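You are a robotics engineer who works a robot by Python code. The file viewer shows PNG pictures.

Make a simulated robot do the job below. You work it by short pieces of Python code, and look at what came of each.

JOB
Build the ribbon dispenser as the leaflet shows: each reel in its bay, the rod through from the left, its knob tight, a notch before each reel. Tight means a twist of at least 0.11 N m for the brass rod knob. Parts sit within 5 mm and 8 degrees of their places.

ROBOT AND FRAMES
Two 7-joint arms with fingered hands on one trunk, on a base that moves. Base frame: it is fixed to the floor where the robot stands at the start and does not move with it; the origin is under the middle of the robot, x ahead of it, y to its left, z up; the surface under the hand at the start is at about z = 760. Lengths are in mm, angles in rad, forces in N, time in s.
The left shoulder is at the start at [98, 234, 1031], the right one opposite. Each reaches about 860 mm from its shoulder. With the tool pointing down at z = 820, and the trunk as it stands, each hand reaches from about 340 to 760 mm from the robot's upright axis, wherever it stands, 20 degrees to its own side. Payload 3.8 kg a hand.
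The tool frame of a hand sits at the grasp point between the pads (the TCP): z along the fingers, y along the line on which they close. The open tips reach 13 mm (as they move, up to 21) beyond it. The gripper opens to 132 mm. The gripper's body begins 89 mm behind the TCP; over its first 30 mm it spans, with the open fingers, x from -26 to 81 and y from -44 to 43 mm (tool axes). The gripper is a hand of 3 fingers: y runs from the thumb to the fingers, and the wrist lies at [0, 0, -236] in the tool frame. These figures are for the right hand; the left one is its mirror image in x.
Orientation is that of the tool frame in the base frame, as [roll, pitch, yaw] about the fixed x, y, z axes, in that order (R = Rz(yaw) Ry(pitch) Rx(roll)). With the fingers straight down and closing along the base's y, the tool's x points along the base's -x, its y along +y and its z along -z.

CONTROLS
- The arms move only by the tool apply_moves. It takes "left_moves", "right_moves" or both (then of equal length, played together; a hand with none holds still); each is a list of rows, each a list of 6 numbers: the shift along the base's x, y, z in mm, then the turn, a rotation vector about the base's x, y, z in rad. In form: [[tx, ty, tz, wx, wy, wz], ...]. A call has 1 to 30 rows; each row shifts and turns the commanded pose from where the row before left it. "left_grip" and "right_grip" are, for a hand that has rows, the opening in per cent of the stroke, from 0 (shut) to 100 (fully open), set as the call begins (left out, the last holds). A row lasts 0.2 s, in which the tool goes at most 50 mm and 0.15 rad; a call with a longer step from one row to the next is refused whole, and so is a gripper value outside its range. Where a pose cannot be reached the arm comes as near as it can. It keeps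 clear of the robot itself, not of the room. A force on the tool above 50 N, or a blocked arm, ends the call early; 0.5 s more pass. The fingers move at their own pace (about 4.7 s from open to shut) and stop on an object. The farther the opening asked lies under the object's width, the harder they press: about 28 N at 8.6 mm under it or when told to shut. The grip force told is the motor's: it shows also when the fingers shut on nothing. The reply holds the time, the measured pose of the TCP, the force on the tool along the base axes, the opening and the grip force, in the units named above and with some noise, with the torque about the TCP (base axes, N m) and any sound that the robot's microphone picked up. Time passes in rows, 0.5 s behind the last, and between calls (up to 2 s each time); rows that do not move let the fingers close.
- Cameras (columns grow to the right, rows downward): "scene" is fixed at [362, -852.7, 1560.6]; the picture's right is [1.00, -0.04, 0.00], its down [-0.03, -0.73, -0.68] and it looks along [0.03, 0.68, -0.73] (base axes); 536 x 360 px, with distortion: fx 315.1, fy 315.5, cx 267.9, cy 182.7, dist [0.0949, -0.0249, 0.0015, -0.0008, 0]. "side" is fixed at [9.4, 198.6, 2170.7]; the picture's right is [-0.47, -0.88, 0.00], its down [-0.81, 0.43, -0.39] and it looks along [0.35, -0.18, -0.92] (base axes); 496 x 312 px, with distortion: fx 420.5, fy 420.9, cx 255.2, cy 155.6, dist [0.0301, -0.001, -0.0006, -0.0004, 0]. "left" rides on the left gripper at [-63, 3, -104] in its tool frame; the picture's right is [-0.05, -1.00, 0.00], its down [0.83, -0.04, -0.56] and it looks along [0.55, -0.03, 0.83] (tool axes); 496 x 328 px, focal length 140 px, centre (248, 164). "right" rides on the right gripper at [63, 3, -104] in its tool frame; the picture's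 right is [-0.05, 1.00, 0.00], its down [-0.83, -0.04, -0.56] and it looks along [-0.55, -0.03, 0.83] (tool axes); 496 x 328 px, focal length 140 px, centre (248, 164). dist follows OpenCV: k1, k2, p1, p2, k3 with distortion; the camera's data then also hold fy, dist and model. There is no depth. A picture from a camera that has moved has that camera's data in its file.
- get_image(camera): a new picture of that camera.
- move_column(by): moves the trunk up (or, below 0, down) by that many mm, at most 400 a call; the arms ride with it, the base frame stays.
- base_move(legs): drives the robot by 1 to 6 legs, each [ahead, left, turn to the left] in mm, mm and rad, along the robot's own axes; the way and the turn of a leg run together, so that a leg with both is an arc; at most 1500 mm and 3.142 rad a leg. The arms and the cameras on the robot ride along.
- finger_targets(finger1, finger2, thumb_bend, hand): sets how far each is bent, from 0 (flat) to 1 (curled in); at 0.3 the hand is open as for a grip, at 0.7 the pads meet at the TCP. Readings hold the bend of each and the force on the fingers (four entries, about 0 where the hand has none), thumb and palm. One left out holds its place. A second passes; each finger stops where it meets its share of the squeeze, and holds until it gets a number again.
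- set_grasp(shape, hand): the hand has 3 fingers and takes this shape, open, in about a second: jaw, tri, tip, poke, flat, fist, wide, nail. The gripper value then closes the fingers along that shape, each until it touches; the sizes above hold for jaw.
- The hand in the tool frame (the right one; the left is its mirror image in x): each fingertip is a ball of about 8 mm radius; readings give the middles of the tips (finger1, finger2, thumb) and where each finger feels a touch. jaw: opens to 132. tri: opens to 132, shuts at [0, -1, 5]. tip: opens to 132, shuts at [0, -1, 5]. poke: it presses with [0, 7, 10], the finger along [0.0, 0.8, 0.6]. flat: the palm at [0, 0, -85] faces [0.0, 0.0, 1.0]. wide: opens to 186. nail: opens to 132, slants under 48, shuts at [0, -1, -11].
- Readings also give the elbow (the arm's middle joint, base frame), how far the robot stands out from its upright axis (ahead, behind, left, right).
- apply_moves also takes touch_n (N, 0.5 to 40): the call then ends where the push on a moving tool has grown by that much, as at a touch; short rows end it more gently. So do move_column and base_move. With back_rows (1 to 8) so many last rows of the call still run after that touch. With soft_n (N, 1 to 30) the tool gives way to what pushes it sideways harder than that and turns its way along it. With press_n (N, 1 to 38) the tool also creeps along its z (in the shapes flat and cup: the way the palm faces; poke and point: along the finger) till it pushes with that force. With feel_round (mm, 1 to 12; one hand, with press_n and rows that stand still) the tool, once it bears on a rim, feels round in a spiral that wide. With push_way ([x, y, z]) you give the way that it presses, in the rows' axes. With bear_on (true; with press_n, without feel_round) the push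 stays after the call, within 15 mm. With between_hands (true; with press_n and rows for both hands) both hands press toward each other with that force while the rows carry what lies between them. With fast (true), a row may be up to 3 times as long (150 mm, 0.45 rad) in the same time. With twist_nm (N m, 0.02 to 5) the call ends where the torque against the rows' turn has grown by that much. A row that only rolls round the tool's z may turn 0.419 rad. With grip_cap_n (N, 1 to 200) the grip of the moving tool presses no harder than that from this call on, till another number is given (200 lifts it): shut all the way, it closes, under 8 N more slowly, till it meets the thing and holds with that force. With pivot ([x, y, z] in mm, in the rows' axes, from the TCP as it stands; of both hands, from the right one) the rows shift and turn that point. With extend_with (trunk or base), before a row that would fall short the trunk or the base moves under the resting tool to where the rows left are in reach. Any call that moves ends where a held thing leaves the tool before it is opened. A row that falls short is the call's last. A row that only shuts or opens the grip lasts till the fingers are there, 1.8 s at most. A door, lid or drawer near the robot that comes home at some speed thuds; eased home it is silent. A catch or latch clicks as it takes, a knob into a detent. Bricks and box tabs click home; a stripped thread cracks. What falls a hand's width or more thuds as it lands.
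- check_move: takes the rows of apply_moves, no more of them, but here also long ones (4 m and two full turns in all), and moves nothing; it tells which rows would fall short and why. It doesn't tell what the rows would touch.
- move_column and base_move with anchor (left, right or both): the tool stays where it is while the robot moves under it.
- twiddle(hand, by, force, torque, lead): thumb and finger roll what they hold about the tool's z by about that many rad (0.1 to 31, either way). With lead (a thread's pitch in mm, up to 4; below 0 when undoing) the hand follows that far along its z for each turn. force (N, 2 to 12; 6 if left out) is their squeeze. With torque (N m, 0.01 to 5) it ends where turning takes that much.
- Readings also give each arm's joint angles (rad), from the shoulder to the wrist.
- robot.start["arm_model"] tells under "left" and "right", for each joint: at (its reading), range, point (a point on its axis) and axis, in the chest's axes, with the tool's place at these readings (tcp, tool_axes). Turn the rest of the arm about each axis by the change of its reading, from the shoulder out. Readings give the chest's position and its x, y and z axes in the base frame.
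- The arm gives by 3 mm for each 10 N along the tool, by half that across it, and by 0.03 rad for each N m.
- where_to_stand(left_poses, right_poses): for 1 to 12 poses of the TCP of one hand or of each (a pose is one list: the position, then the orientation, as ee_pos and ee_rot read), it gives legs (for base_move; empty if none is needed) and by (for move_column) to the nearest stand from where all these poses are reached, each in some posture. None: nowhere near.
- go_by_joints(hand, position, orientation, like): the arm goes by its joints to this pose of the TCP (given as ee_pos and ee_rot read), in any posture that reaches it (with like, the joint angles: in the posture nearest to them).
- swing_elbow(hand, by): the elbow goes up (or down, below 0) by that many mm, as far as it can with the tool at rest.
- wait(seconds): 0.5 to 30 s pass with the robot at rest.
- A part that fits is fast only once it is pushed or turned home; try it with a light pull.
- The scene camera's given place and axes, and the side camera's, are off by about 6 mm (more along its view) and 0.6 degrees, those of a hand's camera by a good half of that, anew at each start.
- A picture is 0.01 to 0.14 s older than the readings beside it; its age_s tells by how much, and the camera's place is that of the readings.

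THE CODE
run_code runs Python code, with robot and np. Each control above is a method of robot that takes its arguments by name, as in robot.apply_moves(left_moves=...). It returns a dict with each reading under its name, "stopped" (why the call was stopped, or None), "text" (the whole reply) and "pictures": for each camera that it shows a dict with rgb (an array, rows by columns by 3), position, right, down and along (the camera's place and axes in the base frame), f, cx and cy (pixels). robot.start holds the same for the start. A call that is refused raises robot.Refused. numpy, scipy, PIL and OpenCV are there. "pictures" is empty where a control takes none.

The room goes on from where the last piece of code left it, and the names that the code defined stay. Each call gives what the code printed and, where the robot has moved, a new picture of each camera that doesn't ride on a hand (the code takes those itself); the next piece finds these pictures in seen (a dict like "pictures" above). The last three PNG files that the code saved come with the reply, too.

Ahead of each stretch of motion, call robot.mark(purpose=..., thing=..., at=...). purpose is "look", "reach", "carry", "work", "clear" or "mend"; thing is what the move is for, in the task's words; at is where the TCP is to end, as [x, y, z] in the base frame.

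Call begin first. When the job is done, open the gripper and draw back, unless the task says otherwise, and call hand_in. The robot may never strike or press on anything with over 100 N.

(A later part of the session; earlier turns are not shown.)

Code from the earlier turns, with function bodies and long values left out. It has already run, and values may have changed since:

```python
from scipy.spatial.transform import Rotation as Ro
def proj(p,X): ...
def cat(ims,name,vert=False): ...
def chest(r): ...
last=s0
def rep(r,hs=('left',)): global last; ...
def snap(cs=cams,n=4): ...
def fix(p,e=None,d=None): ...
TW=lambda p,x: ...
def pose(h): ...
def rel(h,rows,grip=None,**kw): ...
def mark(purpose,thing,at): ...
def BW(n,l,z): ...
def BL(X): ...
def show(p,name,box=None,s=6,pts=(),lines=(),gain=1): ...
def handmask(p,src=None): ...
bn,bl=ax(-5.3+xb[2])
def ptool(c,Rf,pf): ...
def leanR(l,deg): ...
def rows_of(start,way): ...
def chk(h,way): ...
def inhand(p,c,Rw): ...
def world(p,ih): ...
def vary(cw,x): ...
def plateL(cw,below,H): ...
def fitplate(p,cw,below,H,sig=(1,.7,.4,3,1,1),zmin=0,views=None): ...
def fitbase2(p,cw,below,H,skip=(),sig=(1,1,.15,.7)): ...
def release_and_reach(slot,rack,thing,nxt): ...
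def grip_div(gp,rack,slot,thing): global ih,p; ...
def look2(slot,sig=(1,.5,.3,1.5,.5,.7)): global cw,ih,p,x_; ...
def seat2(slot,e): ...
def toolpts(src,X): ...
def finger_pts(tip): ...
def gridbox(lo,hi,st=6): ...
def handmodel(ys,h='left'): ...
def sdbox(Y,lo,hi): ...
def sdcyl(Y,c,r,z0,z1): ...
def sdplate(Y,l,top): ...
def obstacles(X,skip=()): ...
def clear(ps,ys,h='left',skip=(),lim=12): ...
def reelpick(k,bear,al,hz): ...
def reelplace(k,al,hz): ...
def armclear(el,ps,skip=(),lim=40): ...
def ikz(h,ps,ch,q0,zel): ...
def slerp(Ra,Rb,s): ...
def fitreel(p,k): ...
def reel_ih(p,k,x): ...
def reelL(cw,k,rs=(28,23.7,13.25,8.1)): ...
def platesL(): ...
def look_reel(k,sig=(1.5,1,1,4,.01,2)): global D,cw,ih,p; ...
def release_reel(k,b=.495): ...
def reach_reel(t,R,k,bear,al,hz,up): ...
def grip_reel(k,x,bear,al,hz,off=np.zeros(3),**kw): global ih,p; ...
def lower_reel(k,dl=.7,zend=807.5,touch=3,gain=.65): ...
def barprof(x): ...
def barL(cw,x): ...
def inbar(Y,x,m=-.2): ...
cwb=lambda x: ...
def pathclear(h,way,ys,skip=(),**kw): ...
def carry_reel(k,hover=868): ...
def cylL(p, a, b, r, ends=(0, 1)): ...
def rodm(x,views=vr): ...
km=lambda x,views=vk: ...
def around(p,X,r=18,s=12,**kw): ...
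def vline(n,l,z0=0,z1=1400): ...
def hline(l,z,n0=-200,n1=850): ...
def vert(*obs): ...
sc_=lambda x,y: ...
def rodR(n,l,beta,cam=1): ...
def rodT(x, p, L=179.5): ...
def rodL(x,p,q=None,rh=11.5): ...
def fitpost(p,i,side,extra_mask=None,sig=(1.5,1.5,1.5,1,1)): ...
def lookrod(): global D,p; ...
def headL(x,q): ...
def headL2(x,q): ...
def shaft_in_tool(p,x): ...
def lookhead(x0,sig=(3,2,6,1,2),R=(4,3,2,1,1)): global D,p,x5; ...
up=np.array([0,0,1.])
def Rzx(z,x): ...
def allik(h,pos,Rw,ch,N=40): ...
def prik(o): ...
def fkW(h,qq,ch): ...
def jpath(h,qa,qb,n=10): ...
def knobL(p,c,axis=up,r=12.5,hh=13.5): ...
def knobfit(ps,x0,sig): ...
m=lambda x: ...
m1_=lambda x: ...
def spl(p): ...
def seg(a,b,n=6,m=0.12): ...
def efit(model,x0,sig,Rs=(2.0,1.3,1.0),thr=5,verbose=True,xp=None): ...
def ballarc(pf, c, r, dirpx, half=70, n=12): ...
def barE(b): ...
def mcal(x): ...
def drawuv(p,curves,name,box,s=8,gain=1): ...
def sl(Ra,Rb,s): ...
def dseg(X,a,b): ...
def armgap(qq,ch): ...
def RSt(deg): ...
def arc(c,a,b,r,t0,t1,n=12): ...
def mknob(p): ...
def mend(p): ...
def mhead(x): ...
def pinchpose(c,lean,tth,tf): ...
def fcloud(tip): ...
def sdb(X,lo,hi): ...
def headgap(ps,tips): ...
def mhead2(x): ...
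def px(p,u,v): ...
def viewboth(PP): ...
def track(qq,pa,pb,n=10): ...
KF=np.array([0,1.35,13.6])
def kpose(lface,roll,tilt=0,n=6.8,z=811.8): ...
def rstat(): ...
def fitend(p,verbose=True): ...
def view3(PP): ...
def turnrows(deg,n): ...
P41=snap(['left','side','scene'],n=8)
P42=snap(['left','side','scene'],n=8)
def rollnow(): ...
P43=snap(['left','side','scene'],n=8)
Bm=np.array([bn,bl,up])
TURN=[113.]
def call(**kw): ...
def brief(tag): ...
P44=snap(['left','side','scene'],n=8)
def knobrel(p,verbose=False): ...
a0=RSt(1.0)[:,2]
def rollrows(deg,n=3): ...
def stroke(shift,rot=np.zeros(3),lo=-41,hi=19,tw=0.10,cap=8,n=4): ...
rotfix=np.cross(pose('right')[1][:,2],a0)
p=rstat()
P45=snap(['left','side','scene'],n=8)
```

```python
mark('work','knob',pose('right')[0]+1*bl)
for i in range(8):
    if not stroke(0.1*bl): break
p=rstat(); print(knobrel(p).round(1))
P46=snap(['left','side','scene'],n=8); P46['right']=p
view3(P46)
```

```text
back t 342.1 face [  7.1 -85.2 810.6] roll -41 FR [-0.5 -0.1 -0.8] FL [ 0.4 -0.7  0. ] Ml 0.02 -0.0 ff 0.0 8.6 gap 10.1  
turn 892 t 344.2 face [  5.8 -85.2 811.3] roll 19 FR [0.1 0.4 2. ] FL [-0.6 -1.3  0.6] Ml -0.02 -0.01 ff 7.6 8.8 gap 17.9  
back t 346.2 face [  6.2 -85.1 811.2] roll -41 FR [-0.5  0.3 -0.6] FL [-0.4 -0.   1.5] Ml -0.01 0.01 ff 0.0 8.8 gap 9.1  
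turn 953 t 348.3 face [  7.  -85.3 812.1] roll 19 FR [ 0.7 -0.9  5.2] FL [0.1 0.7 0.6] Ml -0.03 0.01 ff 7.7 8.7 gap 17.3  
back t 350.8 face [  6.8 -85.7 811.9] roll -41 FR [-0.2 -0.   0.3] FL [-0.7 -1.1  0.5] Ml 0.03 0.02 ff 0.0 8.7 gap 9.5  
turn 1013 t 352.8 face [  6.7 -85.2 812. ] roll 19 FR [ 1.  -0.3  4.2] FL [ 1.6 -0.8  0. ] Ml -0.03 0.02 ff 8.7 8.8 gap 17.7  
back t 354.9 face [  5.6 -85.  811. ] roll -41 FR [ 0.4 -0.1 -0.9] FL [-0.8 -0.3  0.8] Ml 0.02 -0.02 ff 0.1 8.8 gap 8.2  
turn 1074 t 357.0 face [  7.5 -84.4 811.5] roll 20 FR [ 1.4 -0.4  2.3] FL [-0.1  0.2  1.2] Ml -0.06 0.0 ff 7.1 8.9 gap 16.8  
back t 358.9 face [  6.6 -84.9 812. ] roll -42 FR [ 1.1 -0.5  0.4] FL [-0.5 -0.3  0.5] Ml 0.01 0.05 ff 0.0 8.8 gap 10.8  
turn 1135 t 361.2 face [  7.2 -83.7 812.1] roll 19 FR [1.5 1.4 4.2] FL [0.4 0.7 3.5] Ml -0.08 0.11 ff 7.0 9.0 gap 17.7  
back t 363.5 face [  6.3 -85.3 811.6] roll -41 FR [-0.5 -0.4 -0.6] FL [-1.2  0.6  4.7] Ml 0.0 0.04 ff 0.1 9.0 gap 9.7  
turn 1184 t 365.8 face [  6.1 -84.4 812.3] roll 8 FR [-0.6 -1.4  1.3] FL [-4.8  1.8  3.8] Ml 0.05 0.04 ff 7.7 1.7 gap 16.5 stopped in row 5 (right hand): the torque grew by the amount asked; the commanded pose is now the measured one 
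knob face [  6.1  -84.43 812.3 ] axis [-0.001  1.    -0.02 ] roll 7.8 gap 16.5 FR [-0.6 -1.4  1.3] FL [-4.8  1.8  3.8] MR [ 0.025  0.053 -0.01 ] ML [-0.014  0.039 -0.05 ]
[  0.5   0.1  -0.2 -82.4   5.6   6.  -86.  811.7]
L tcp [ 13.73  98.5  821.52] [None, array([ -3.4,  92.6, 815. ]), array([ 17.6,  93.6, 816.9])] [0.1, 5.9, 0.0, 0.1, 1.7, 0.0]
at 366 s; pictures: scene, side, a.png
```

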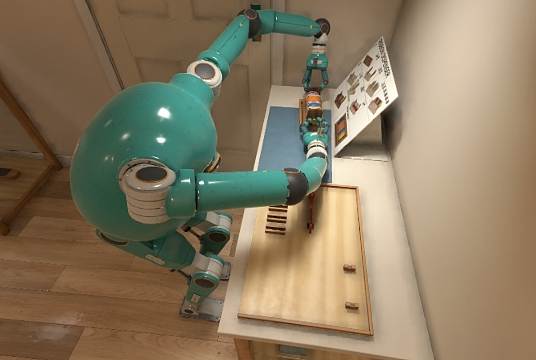

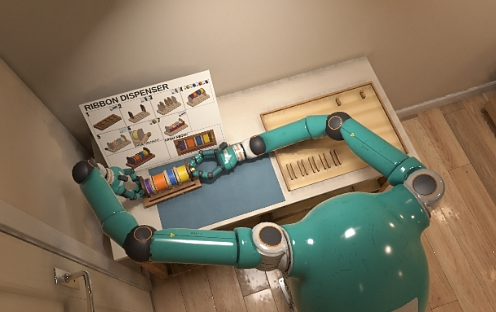

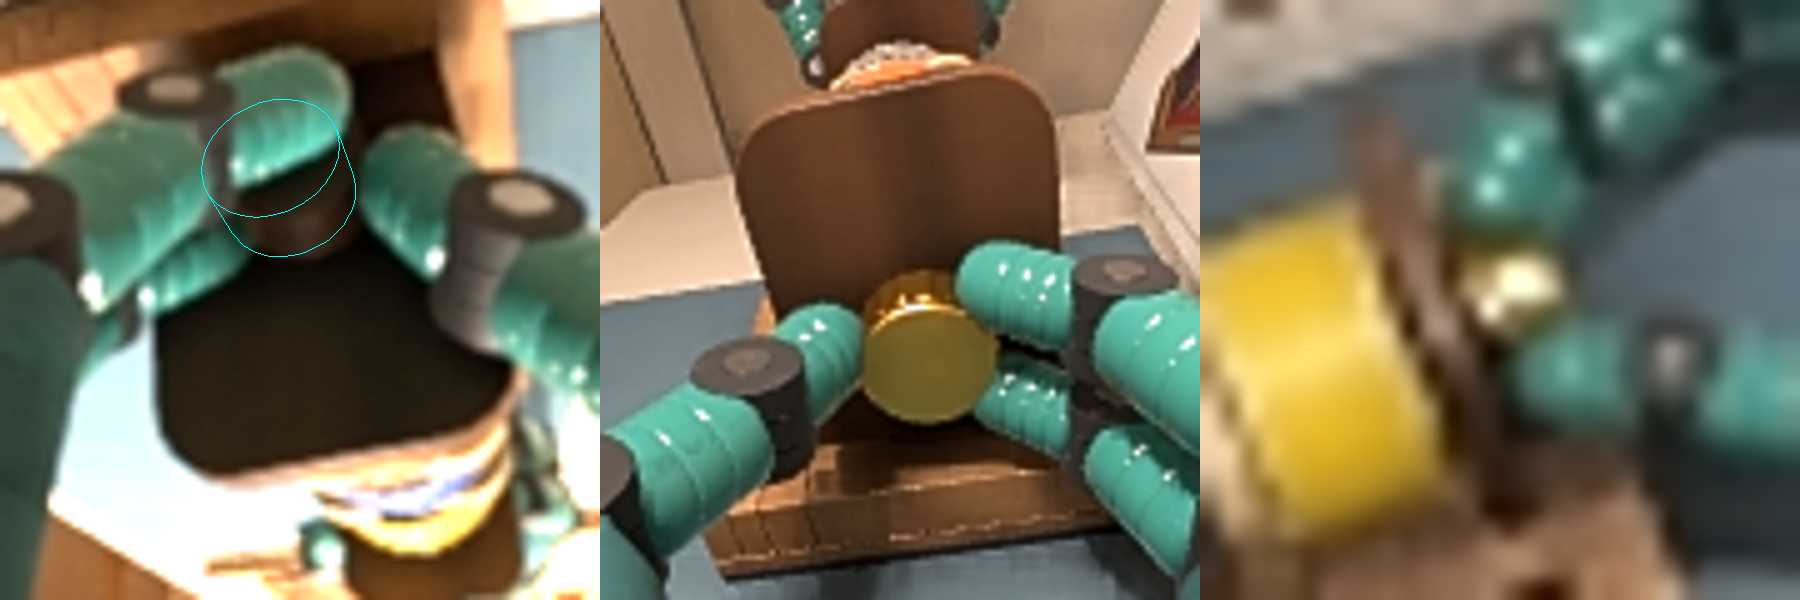

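```python
p=P46['left']; pf=fix(p)
print(last['left_fingertips'],last['left_bend'],[BL(TW(p,np.array(t))).round(1) for t in last['left_fingertips']])
xh4=efit(mhead2,[7.8,97.0,812,11.5,12.4,6.5,82.7,79,854.8],[2,0.7,3,0.1,0.3,2,0.5,2,0.7],thr=2.5,Rs=(3,2,1))
a=drawuv(p,[m[1] for m in mhead2(xh4)],None,(178,105,318,245),6,1.8)
rim=[np.array([BW(-48,-101,784),BW(48,-101,784),BW(48,101,784),BW(-48,101,784),BW(-48,-101,784)])]
b=show(p,None,(178,105,318,245),6,lines=rim) if False else drawuv(p,[proj(pf,seg(rim[0][i],rim[0][i+1],20,0)) for i in range(4)],None,(178,105,318,245),6,1.3)
cat([a,b],'a.png')
cat([around(P46['scene'],BW(6,0,812),r=30,s=13,lines=rim),around(P46['side'],BW(6,0,812),r=48,s=8,lines=rim)],'c.png')
print(np.degrees(Ro.from_matrix(p['R']@P45['left']['R'].T).as_rotvec()))
```

```text
[[-11.2, 4.2, 6.7], [11.4, 18.9, 6.9], [0.0, -12.4, 2.7]] [0.71, 0.63, 0.67] [array([ 13. , 106.7, 810.6]), array([ -8. ,  91.4, 817.8]), array([ 25.4,  93.8, 820.3])]
fit [ 10.67  96.96 812.92  11.51  12.4    8.46  82.58  76.89 855.06] 
 sd [0.26 0.68 0.48 0.1  0.25 0.19 0.49 0.73 0.26] n 44 med 0.37
[ 0.023  0.112 -0.009]
at 366 s; pictures: a.png, c.png
```

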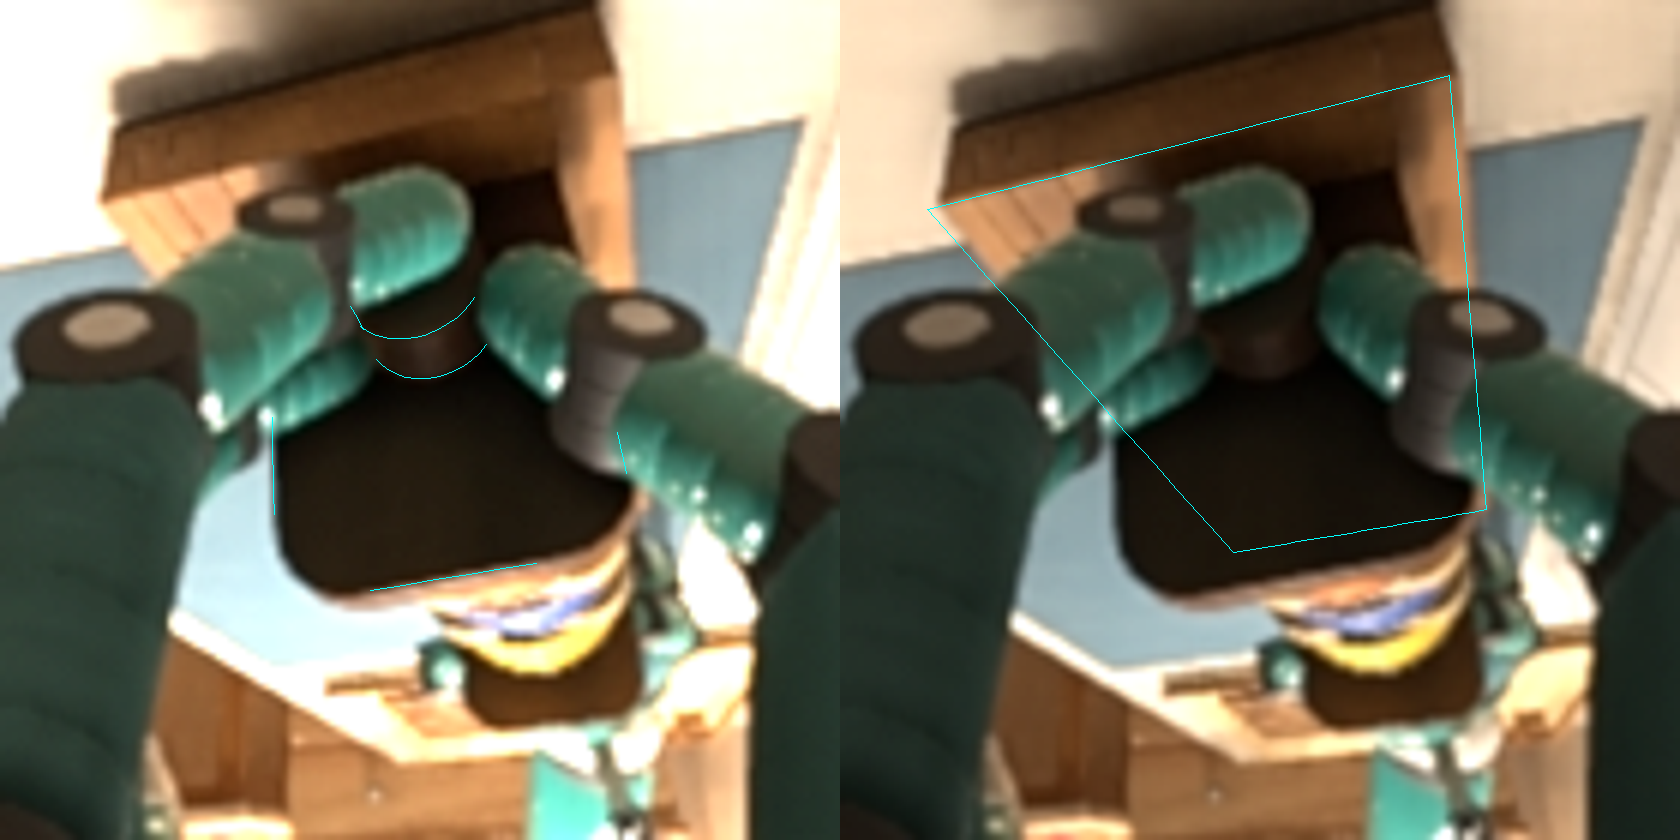

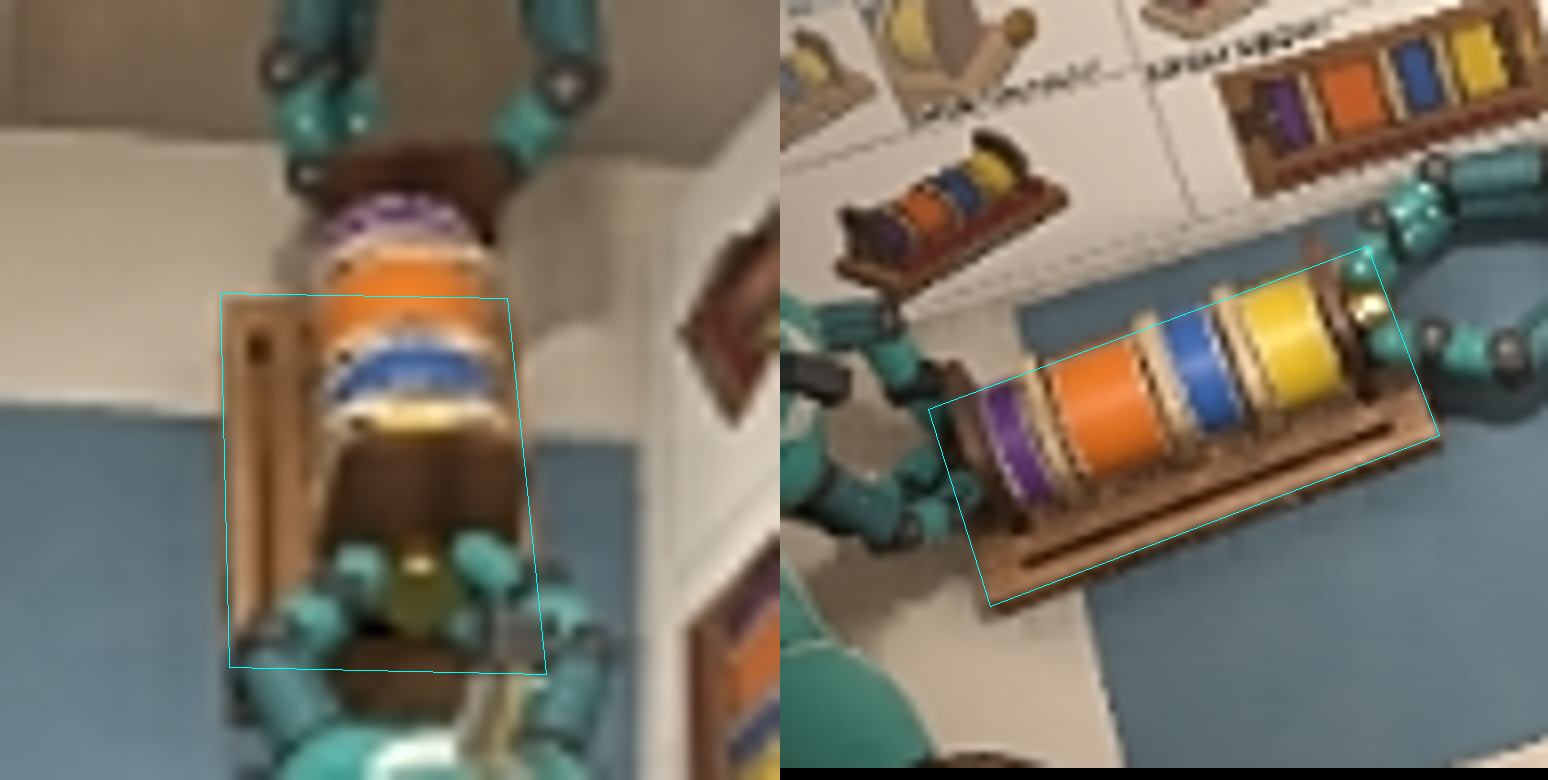

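```python
tgtL=BW(16.2,97.8,815.6)
mark('mend','rod',tgtL)
r=robot.finger_targets(finger2=0.57,thumb_bend=0.668,hand='left'); rep(r,('left',))
pL=snap(['left'],n=2)['left']['tcp']; print(BL(pL))
dL=tgtL-pL
lm=[list(dL/4)+[0,0,0]]*4
rm=[[0]*6]+rollrows(-28-rollnow(),3)
r=robot.apply_moves(left_moves=lm,right_moves=rm,right_grip=19,grip_cap_n=200); rep(r,('left','right'))
P47=snap(n=8); p=P47['left']; pf=fix(p)
print(BL(p['tcp']),[BL(TW(p,np.array(t))).round(1) for t in last['left_fingertips']])
xh4=efit(mhead2,[8.8,97.0,812,11.5,12.4,7.5,82.7,78,854.8],[2,0.7,3,0.1,0.3,2,0.5,2,0.7],thr=2.5,Rs=(3,2,1))
print(knobrel(P47['right']).round(1))
view3(P47)
```

```text
t 367.4 stopped: None
   left_mean force : [-0.95, 0.83, 0.79]
   left_touch : [[-5.3, 1.9, 10.2], None, None]
   right_mean force : [-0.39, -0.71, 2.29]
   right_touch : [[8.5, 10.6, 3.6], [-9.3, 13.1, 5.0], [-1.1, -11.1, 2.8]]
   stops so far : 1
   left NL [547.9 435.7 820.3] xyz [613.5, 337.2, 820.3] rot [-3.026, -0.402, -2.01] F [0.1, 0.3, 0.1] M [0.0, 0.02, -0.02] w 6.7 g 0.6
     tips [[-11.2, 4.2, 6.7], [12.7, 30.9, 5.4], [-0.2, -13.6, 3.9]] ff [0.7, 0.1, 0.0, 0.0, 0.0, 0.0] bend [0.71, 0.56, 0.66] q [1.792, 1.782, -1.597, 1.101, -0.792, 1.497, -0.646] elbow [ 280.5  406.6 1092. ]
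[ 15.33  98.2  819.79]
t 368.7 stopped: None
   left joints allow a turn about the tool's z of : [2.269, -3.665]
   right joints allow a turn about the tool's z of : [4.538, -1.745]
   stops so far : 1
   left NL [548.3 433.4 815.9] xyz [613.5, 334.8, 815.9] rot [-3.026, -0.402, -2.01] F [-0.8, 1.2, -0.9] M [-0.02, -0.04, -0.02] w 7.9 g 0.4
     tips [[-11.2, 4.2, 6.7], [12.7, 30.9, 5.4], [1.1, -16.1, 4.1]] ff [0.0, 0.0, 0.0, 0.0, 0.3, 0.1] bend [0.71, 0.56, 0.66] q [1.784, 1.777, -1.599, 1.101, -0.787, 1.487, -0.649] elbow [ 280.4  405.5 1089.5]
   right NL [553.1 240.5 811.6] xyz [585.7, 143.9, 811.6] rot [1.622, -1.079, 3.002] F [0.0, -0.5, 0.2] M [0.01, -0.02, 0.0] w 23.0 g 0.1
     tips [[12.7, 19.4, 4.2], [-12.6, 21.6, 5.9], [-0.3, -20.7, 3.8]] ff [0.0, 0.1, 0.0, 0.1, 0.1, 0.0] bend [0.64, 0.62, 0.63] q [1.939, 0.145, -1.752, 1.04, -2.143, -0.511, -1.546] elbow [ 484.6 -249.9  951. ]
[ 15.76  96.97 815.36] [array([ 15.1, 105.2, 804.4]), array([-17.7,  92.9, 812.2]), array([ 30.6,  89.6, 813.7])]
fit [  6.45  97.31 812.16  11.52  12.59   7.02  82.64  76.7  855.22] 
 sd [0.24 0.67 0.44 0.1  0.21 0.12 0.48 0.56 0.18] n 47 med 0.33
[  0.7  -0.2  -0.5 -81.    5.9   6.4 -86.2 811.8]
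L tcp [ 15.76  96.97 815.36] [] [0.0, 0.0, 0.0, 0.0, 0.3, 0.1]
at 369 s; pictures: scene, side, a.png
```

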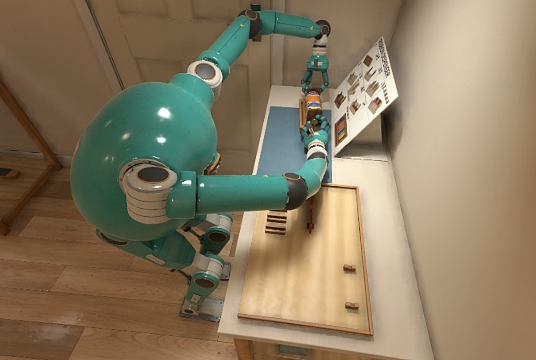

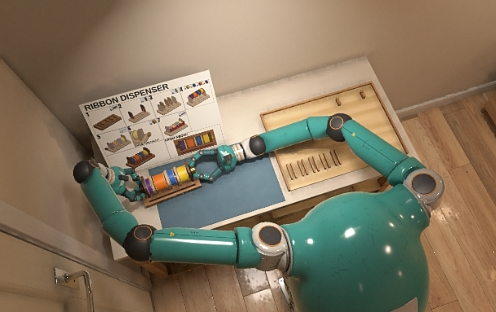

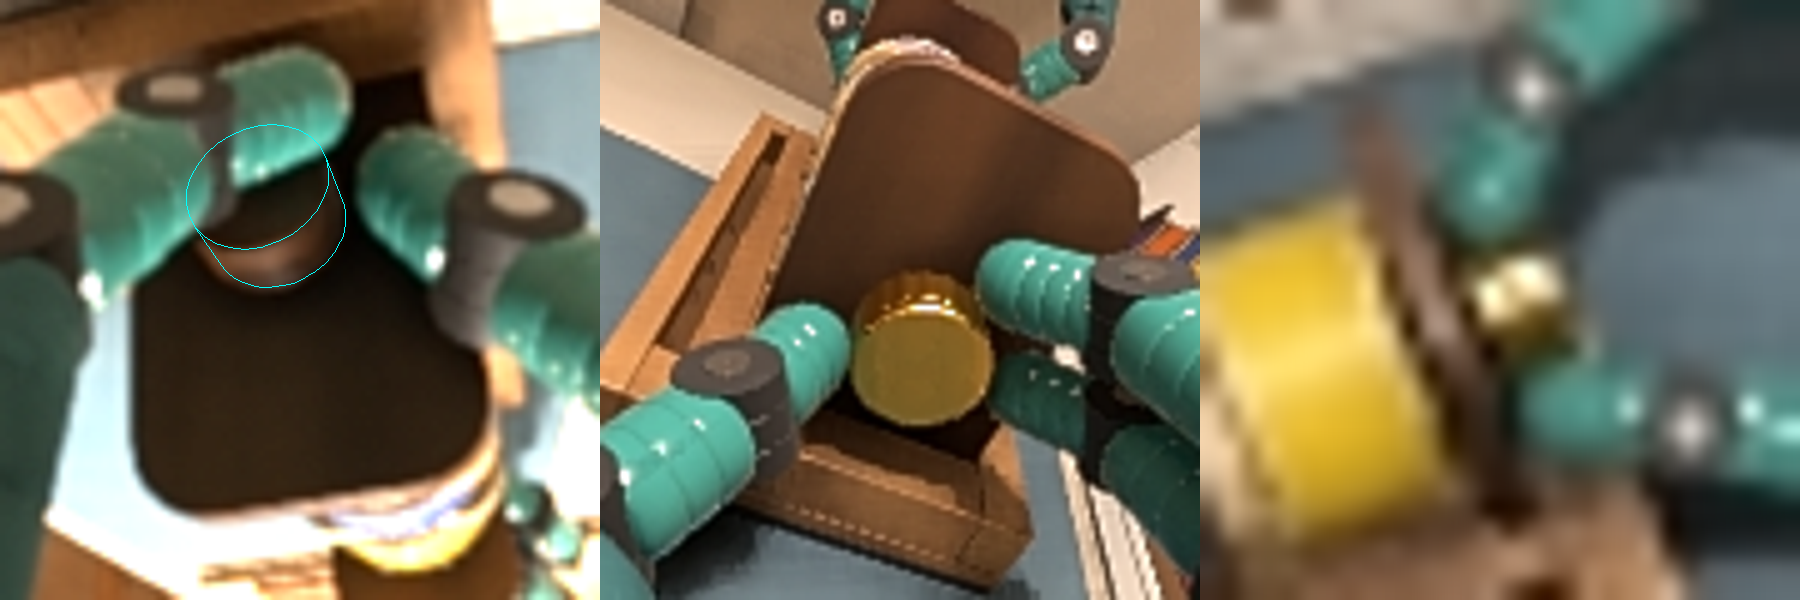

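```python
print(BL(TW(P47['right'],KF))); _=efit(mknob(P47['right']),[-0.5,1,-1.5,0,0,12.6,14],[1,1.5,1.5,3,3,0.1,0.3])
mark('reach','rod',pose('left')[0])
r=robot.finger_targets(finger2=0.70,thumb_bend=0.688,hand='left'); rep(r,('left',))
mark('work','knob',pose('right')[0])
r=rel('right',[list(-0.6*up)+[0,0,0]]+[[0]*6]*4,grip=0,grip_cap_n=15); rep(r,('left',))
P48=snap(n=6); view3(P48); brief('grip')
```

```text
[  7.33 -83.4  811.71]
fit [-0.64  0.94 -3.24  1.37 -0.95 12.66 13.95] 
 sd [0.54 0.15 0.7  2.27 1.34 0.09 0.27] n 31 med 0.42
t 370.0 stopped: None
   left_mean force : [-1.11, 0.65, 0.9]
   left_touch : [None, [10.5, 16.5, 8.7], [1.6, -6.1, 3.6]]
   right_mean force : [0.39, -0.26, 0.17]
   stops so far : 1
   left NL [546.9 434.6 816.3] xyz [612.3, 336.2, 816.3] rot [-3.028, -0.402, -2.011] F [-1.8, 0.2, 1.4] M [0.02, 0.02, -0.06] w 6.1 g 4.9
     tips [[-11.2, 4.2, 6.7], [11.8, 21.1, 8.5], [0.9, -12.6, 2.8]] ff [0.0, 6.0, 0.1, 0.0, 4.1, 0.1] bend [0.71, 0.61, 0.66] q [1.785, 1.777, -1.599, 1.101, -0.789, 1.489, -0.651] elbow [ 280.4  405.5 1089.5]
t 371.8 stopped: None
   left_mean force : [-2.35, 0.51, 0.4]
   left_touch : [None, [9.7, 16.2, 8.4], [2.1, -5.8, 4.2]]
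   right_mean force : [0.0, 0.56, 1.43]
   right_touch : [[7.5, 11.2, 5.1], [-8.8, 14.0, 5.7], [-1.5, -10.9, 4.5]]
   right joints allow a turn about the tool's z of : [4.538, -1.745]
   stops so far : 1
   right NL [552.  239.7 812. ] xyz [584.5, 143.3, 812.0] rot [1.619, -1.083, 3.003] F [-1.4, -0.2, 1.3] M [0.05, 0.02, -0.02] w 16.1 g 12.0
     tips [[11.6, 14.7, 5.0], [-11.9, 17.7, 5.2], [0.4, -16.8, 4.5]] ff [5.3, 6.4, 0.0, 0.0, 11.1, 0.0] bend [0.66, 0.64, 0.65] q [1.937, 0.143, -1.752, 1.04, -2.143, -0.513, -1.545] elbow [ 484.6 -249.9  951. ]
t 371.8 stopped: None
   left_mean force : [-2.35, 0.51, 0.4]
   left_touch : [None, [9.7, 16.2, 8.4], [2.1, -5.8, 4.2]]
   right_mean force : [0.0, 0.56, 1.43]
   right_touch : [[7.5, 11.2, 5.1], [-8.8, 14.0, 5.7], [-1.5, -10.9, 4.5]]
   right joints allow a turn about the tool's z of : [4.538, -1.745]
   stops so far : 1
   left NL [547.  434.4 816.4] xyz [612.4, 336.0, 816.4] rot [-3.026, -0.402, -2.011] F [-2.0, 0.0, 1.4] M [0.01, 0.01, -0.05] w 5.6 g 5.2
     tips [[-11.2, 4.2, 6.7], [11.8, 21.1, 8.5], [0.9, -12.6, 2.8]] ff [0.0, 6.2, 0.1, 0.0, 4.0, 0.0] bend [0.71, 0.61, 0.66] q [1.785, 1.777, -1.599, 1.101, -0.789, 1.489, -0.651] elbow [ 280.4  405.5 1089.5]
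L tcp [ 14.97  97.5  816.13] [None, array([ -3.7,  90.5, 810.6]), array([ 19.7,  92.3, 813.7])] [0.0, 6.2, 0.1, 0.0, 4.0, 0.0]
grip t 371.8 face [  6.2 -83.4 811.7] roll -28 FR [-1.4 -0.3  1.3] FL [-2.  -0.2  1.4] Ml 0.02 0.01 ff 11.1 4.0 gap 12.6
at 372 s; pictures: scene, side, a.png
```

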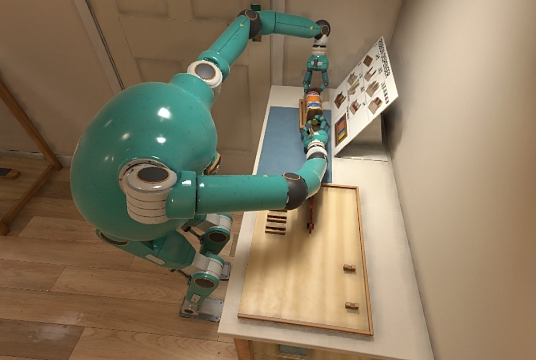

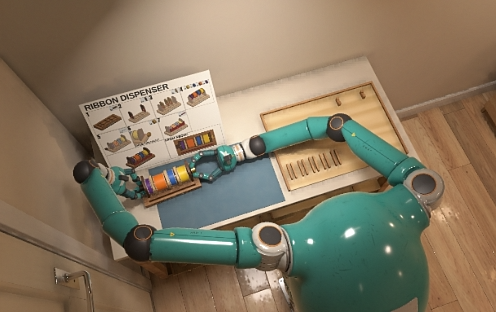

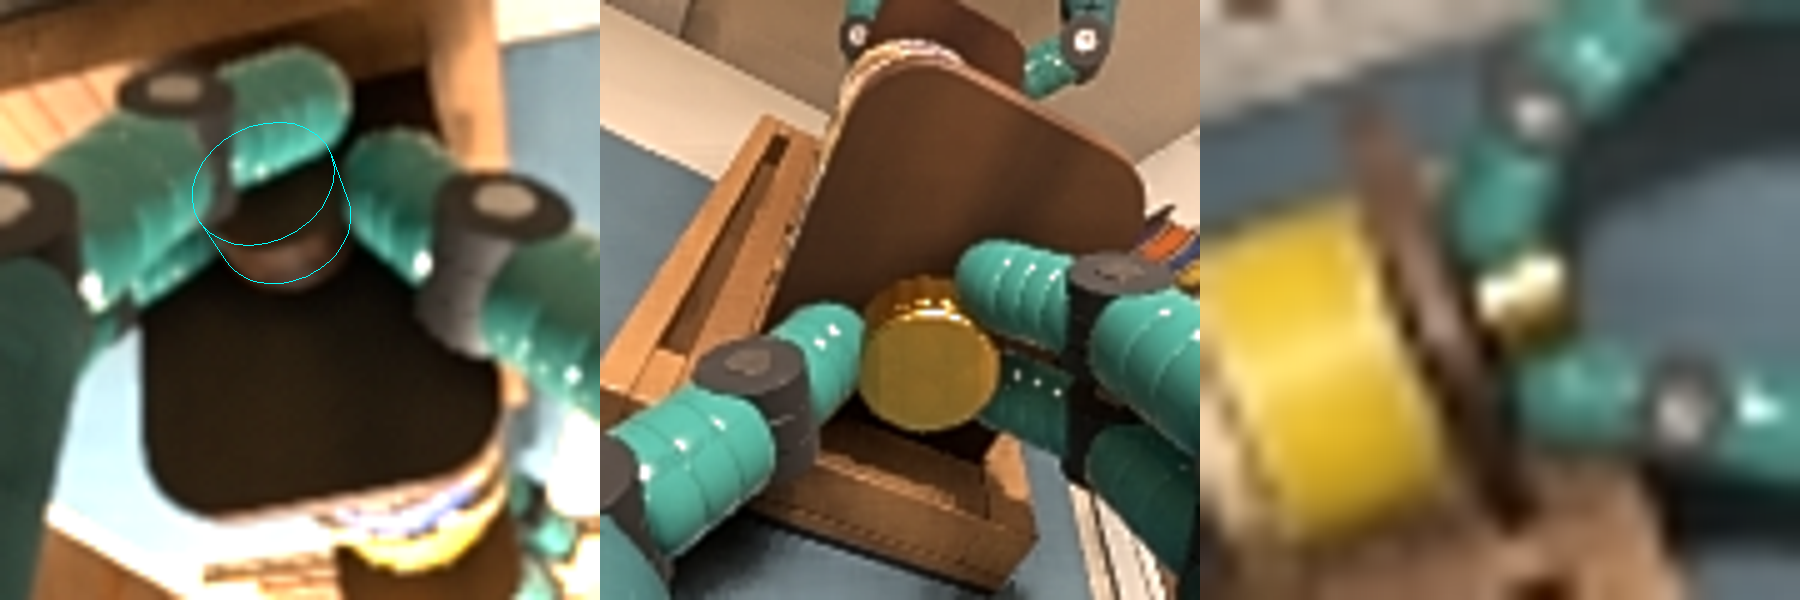

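```python
mark('reach','rod',pose('left')[0])
r=robot.finger_targets(finger2=0.72,thumb_bend=0.69,hand='left'); rep(r,('left',))
```

```text
t 373.1 stopped: None
   left_mean force : [-1.79, 0.81, 0.85]
   left_touch : [None, [10.4, 14.1, 7.9], [1.9, -9.2, 6.0]]
   right_mean force : [-0.23, 0.77, 1.59]
   right_touch : [[8.0, 11.3, 6.0], [-9.0, 12.4, 5.3], [-0.9, -9.9, 3.1]]
   stops so far : 1
   left NL [546.7 434.6 816.1] xyz [612.1, 336.3, 816.1] rot [-3.028, -0.402, -2.01] F [-2.2, 0.4, 0.5] M [0.03, 0.0, 0.0] w 6.9 g 6.9
     tips [[-11.2, 4.2, 6.7], [12.1, 18.8, 8.5], [-0.7, -14.5, 4.5]] ff [0.0, 7.6, 0.0, 0.1, 6.7, 0.1] bend [0.71, 0.62, 0.68] q [1.784, 1.778, -1.599, 1.101, -0.789, 1.489, -0.649] elbow [ 280.4  405.5 1089.5]
at 373 s; pictures: scene, side
```

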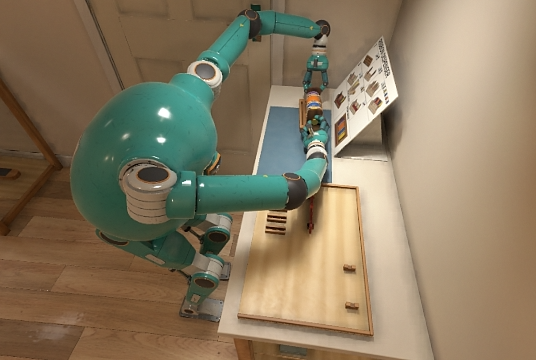

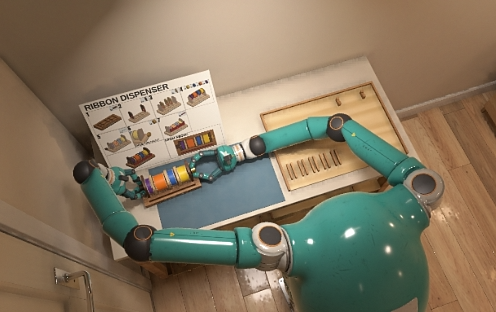

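```python
r=rel('left',[[0]*6]*5,grip=0,grip_cap_n=200)
P49=snap(n=6); view3(P49); brief('grip')
print([BL(TW(P49['left'],np.array(t))).round(1) for t in last['left_fingertips']])
```

```text
t 374.4 stopped: None
   left_mean force : [-1.48, -0.05, -0.01]
   left_touch : [None, [9.5, 15.6, 8.2], [-0.3, -7.3, 3.7]]
   right_mean force : [-1.39, 1.12, 1.3]
   right_touch : [[8.2, 11.0, 4.1], [-9.0, 12.8, 5.8], [-1.3, -9.3, 3.7]]
   left joints allow a turn about the tool's z of : [2.269, -3.665]
   stops so far : 1
   left NL [547.8 434.1 815.7] xyz [613.1, 335.6, 815.7] rot [-3.029, -0.404, -2.014] F [-2.1, -0.7, 0.4] M [-0.01, 0.03, -0.11] w 0.4 g 27.8
     tips [[-11.9, -7.9, 0.4], [11.7, 20.3, 7.8], [0.0, -11.8, 3.8]] ff [0.1, 21.2, 0.0, 0.1, 26.1, 0.0] bend [0.77, 0.62, 0.68] q [1.784, 1.777, -1.599, 1.101, -0.789, 1.489, -0.651] elbow [ 280.9  410.6 1089.5]
L tcp [ 15.28  97.28 815.62] [None, array([ -2.7,  90.4, 810.3]), array([ 22.2,  93.9, 812.9])] [0.1, 21.2, 0.0, 0.1, 26.1, 0.0]
grip t 374.4 face [  6.2 -83.5 811.7] roll -28 FR [-0.9  0.5  1. ] FL [-2.  -0.9  0.4] Ml -0.05 0.03 ff 14.7 26.1 gap 12.7  
[array([ 26.5, 105.1, 811.4]), array([ -7.9,  90. , 811. ]), array([ 26.4,  92.2, 813.4])]
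at 374 s; pictures: scene, side, a.png
```

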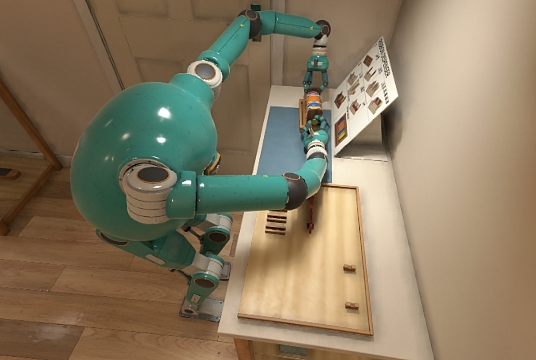

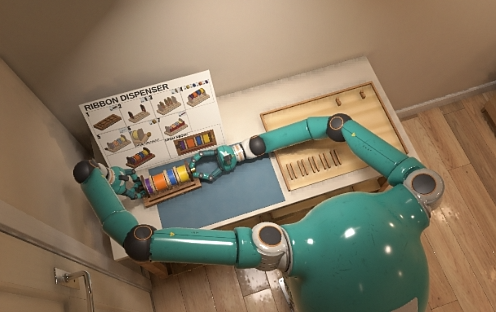

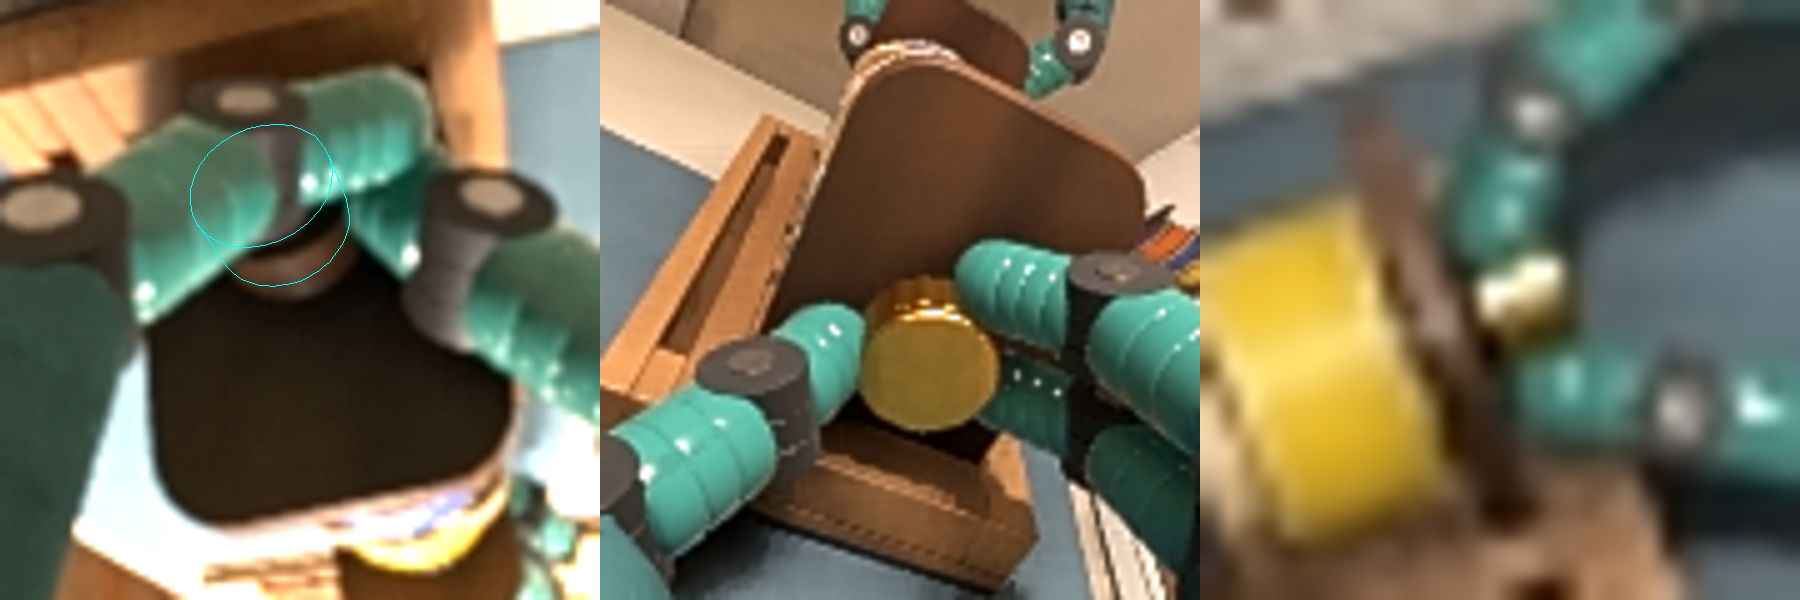

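```python
mark('work','knob',pose('right')[0])
r0=rollnow()
call(right_moves=rollrows(40,16),twist_nm=0.15); brief('tight'); print(rollnow()-r0)
rep(last,('left','right'))
P50=snap(n=6); view3(P50)
for h in ('left','right'):
    pT=pose(h)[0]; c_=BW(9,92,812) if h=='left' else BW(7,-92,811)
    print(h,'torque about the rod axis',round(bl@(np.array(last[h+'_wrist_torque'])+np.cross(pT-c_,last[h+'_wrist_force'])/1000),3))
```

```text
tight t 377.3 face [  6.4 -82.7 812.7] roll -15 FR [-0.5 -0.2 -0.4] FL [-1.1 -0.1  0.1] Ml -0.12 0.13 ff 15.3 27.6 gap 15.2 stopped in row 6 (right hand): the torque grew by the amount asked; the commanded pose is now the measured one 
13.342913679674067
t 377.3 stopped: stopped in row 6 (right hand): the torque grew by the amount asked; the commanded pose is now the measured one
   left_touch : [None, [9.3, 14.7, 8.0], [-0.1, -7.0, 3.7]]
   right_touch : [[8.3, 10.6, 5.3], [-9.4, 11.8, 6.0], [-0.2, -10.7, 3.8]]
   right joints allow a turn about the tool's z of : [4.363, -2.094]
   stops so far : 1
   stopped in row 6 (right hand) : the torque grew by the amount asked; the commanded pose is now the measured one
   left NL [547.4 434.1 815.5] xyz [612.7, 335.7, 815.5] rot [-3.037, -0.406, -2.012] F [-1.1, 0.0, 0.1] M [0.0, 0.13, -0.09] w 0.5 g 28.0
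     tips [[-11.9, -7.9, 0.4], [11.7, 20.3, 7.8], [0.0, -11.8, 3.8]] ff [0.1, 22.4, 0.1, 0.0, 27.6, 0.0] bend [0.77, 0.62, 0.68] q [1.785, 1.77, -1.599, 1.093, -0.791, 1.499, -0.651] elbow [ 285.   403.6 1088.2]
   right NL [551.6 241.1 812.3] xyz [584.3, 144.7, 812.3] rot [1.658, -1.315, 2.964] F [-0.5, -0.2, -0.4] M [-0.04, -0.12, -0.02] w 15.7 g 15.0
     tips [[11.6, 14.7, 5.0], [-12.0, 18.7, 6.1], [0.4, -16.8, 4.5]] ff [7.9, 8.0, 0.1, 0.1, 15.3, 0.1] bend [0.66, 0.64, 0.65] q [1.957, 0.14, -1.782, 1.04, -2.091, -0.531, -1.332] elbow [ 489.3 -251.3  955.5]
L tcp [ 15.32  96.84 815.29] [None, array([ -1.8,  90. , 810.3]), array([ 21.9,  93.3, 812.5])] [0.1, 22.4, 0.1, 0.0, 27.6, 0.0]
left torque about the rod axis 0.125
right torque about the rod axis -0.125
at 377 s; pictures: scene, side, a.png
```

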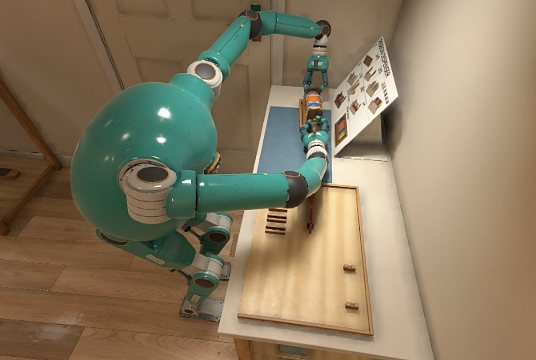

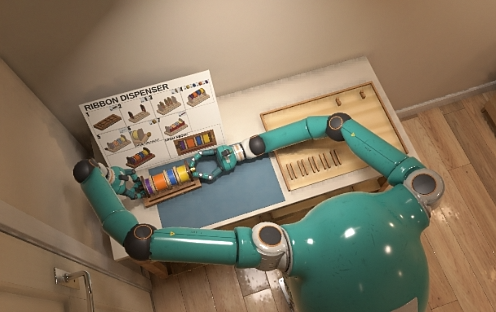

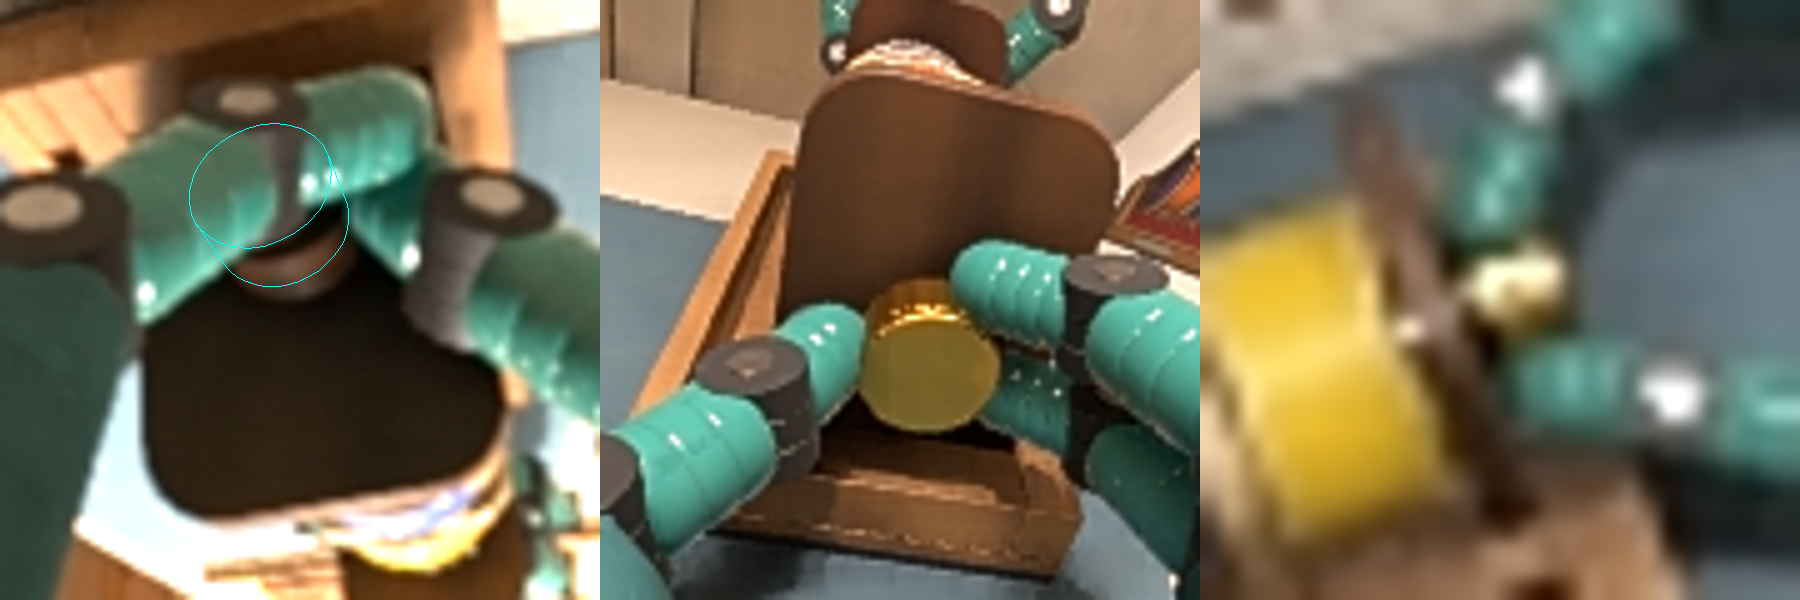

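```python
r0=rollnow()
call(right_moves=rollrows(9,6)+[[0]*6],twist_nm=0.08); brief('tight'); print(rollnow()-r0)
rep(last,('left','right'))
P51=snap(n=8); view3(P51)
for h in ('left','right'):
    pT=pose(h)[0]; c_=BW(9,92,812) if h=='left' else BW(7,-92,811)
    print(h,'torque about the rod axis',round(bl@(np.array(last[h+'_wrist_torque'])+np.cross(pT-c_,last[h+'_wrist_force'])/1000),3))
print(knobrel(P51['right']).round(1))
print([k for k in last if k not in ('text','pictures') and not k.startswith('left') and not k.startswith('right')])
```

```text
tight t 379.2 face [  6.9 -82.8 812.4] roll -6 FR [ 0.1 -0.3  0.1] FL [-1.4  0.2  0.1] Ml -0.18 0.21 ff 15.7 28.1 gap 16.5  
8.887116914664148
t 379.2 stopped: None
   left_touch : [None, [9.5, 15.3, 7.7], [-0.9, -8.2, 4.4]]
   right_touch : [[7.5, 10.8, 4.6], [-8.5, 13.0, 5.9], [-0.2, -11.3, 3.7]]
   right joints allow a turn about the tool's z of : [4.189, -2.269]
   stops so far : 1
   left NL [547.3 434.  815.5] xyz [612.6, 335.6, 815.5] rot [-3.037, -0.408, -2.012] F [-1.4, 0.3, 0.1] M [0.04, 0.21, -0.07] w 0.6 g 27.8
     tips [[-11.9, -7.9, 0.4], [11.7, 20.3, 7.8], [0.0, -11.8, 3.8]] ff [0.0, 23.0, 0.0, 0.1, 28.1, 0.0] bend [0.77, 0.62, 0.68] q [1.785, 1.77, -1.599, 1.093, -0.792, 1.501, -0.649] elbow [ 285.   403.6 1088.2]
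   right NL [551.5 241.1 812.3] xyz [584.2, 144.7, 812.3] rot [1.786, -1.469, 2.834] F [0.1, -0.3, 0.1] M [0.0, -0.18, -0.01] w 15.7 g 14.8
     tips [[12.0, 14.2, 4.9], [-12.7, 17.4, 4.8], [0.4, -16.8, 4.5]] ff [9.1, 8.2, 0.1, 0.0, 15.7, 0.0] bend [0.66, 0.64, 0.65] q [1.969, 0.136, -1.803, 1.038, -2.061, -0.543, -1.187] elbow [ 487.  -247.4  959.7]
L tcp [ 15.1   96.84 815.31] [None, array([ -2.7,  90.1, 810.6]), array([ 23. ,  93.4, 811.7])] [0.0, 23.0, 0.0, 0.1, 28.1, 0.0]
left torque about the rod axis 0.208
right torque about the rod axis -0.179
[  0.2   0.9   0.  -83.3   6.6   7.4 -88.  811.7]
['stopped', 'time', 'trunk travel left (down, up)', 'robot x, y, heading', 'stands out', 'chest position', 'chest axes', 'stops so far']
at 379 s; pictures: scene, side, a.png
```

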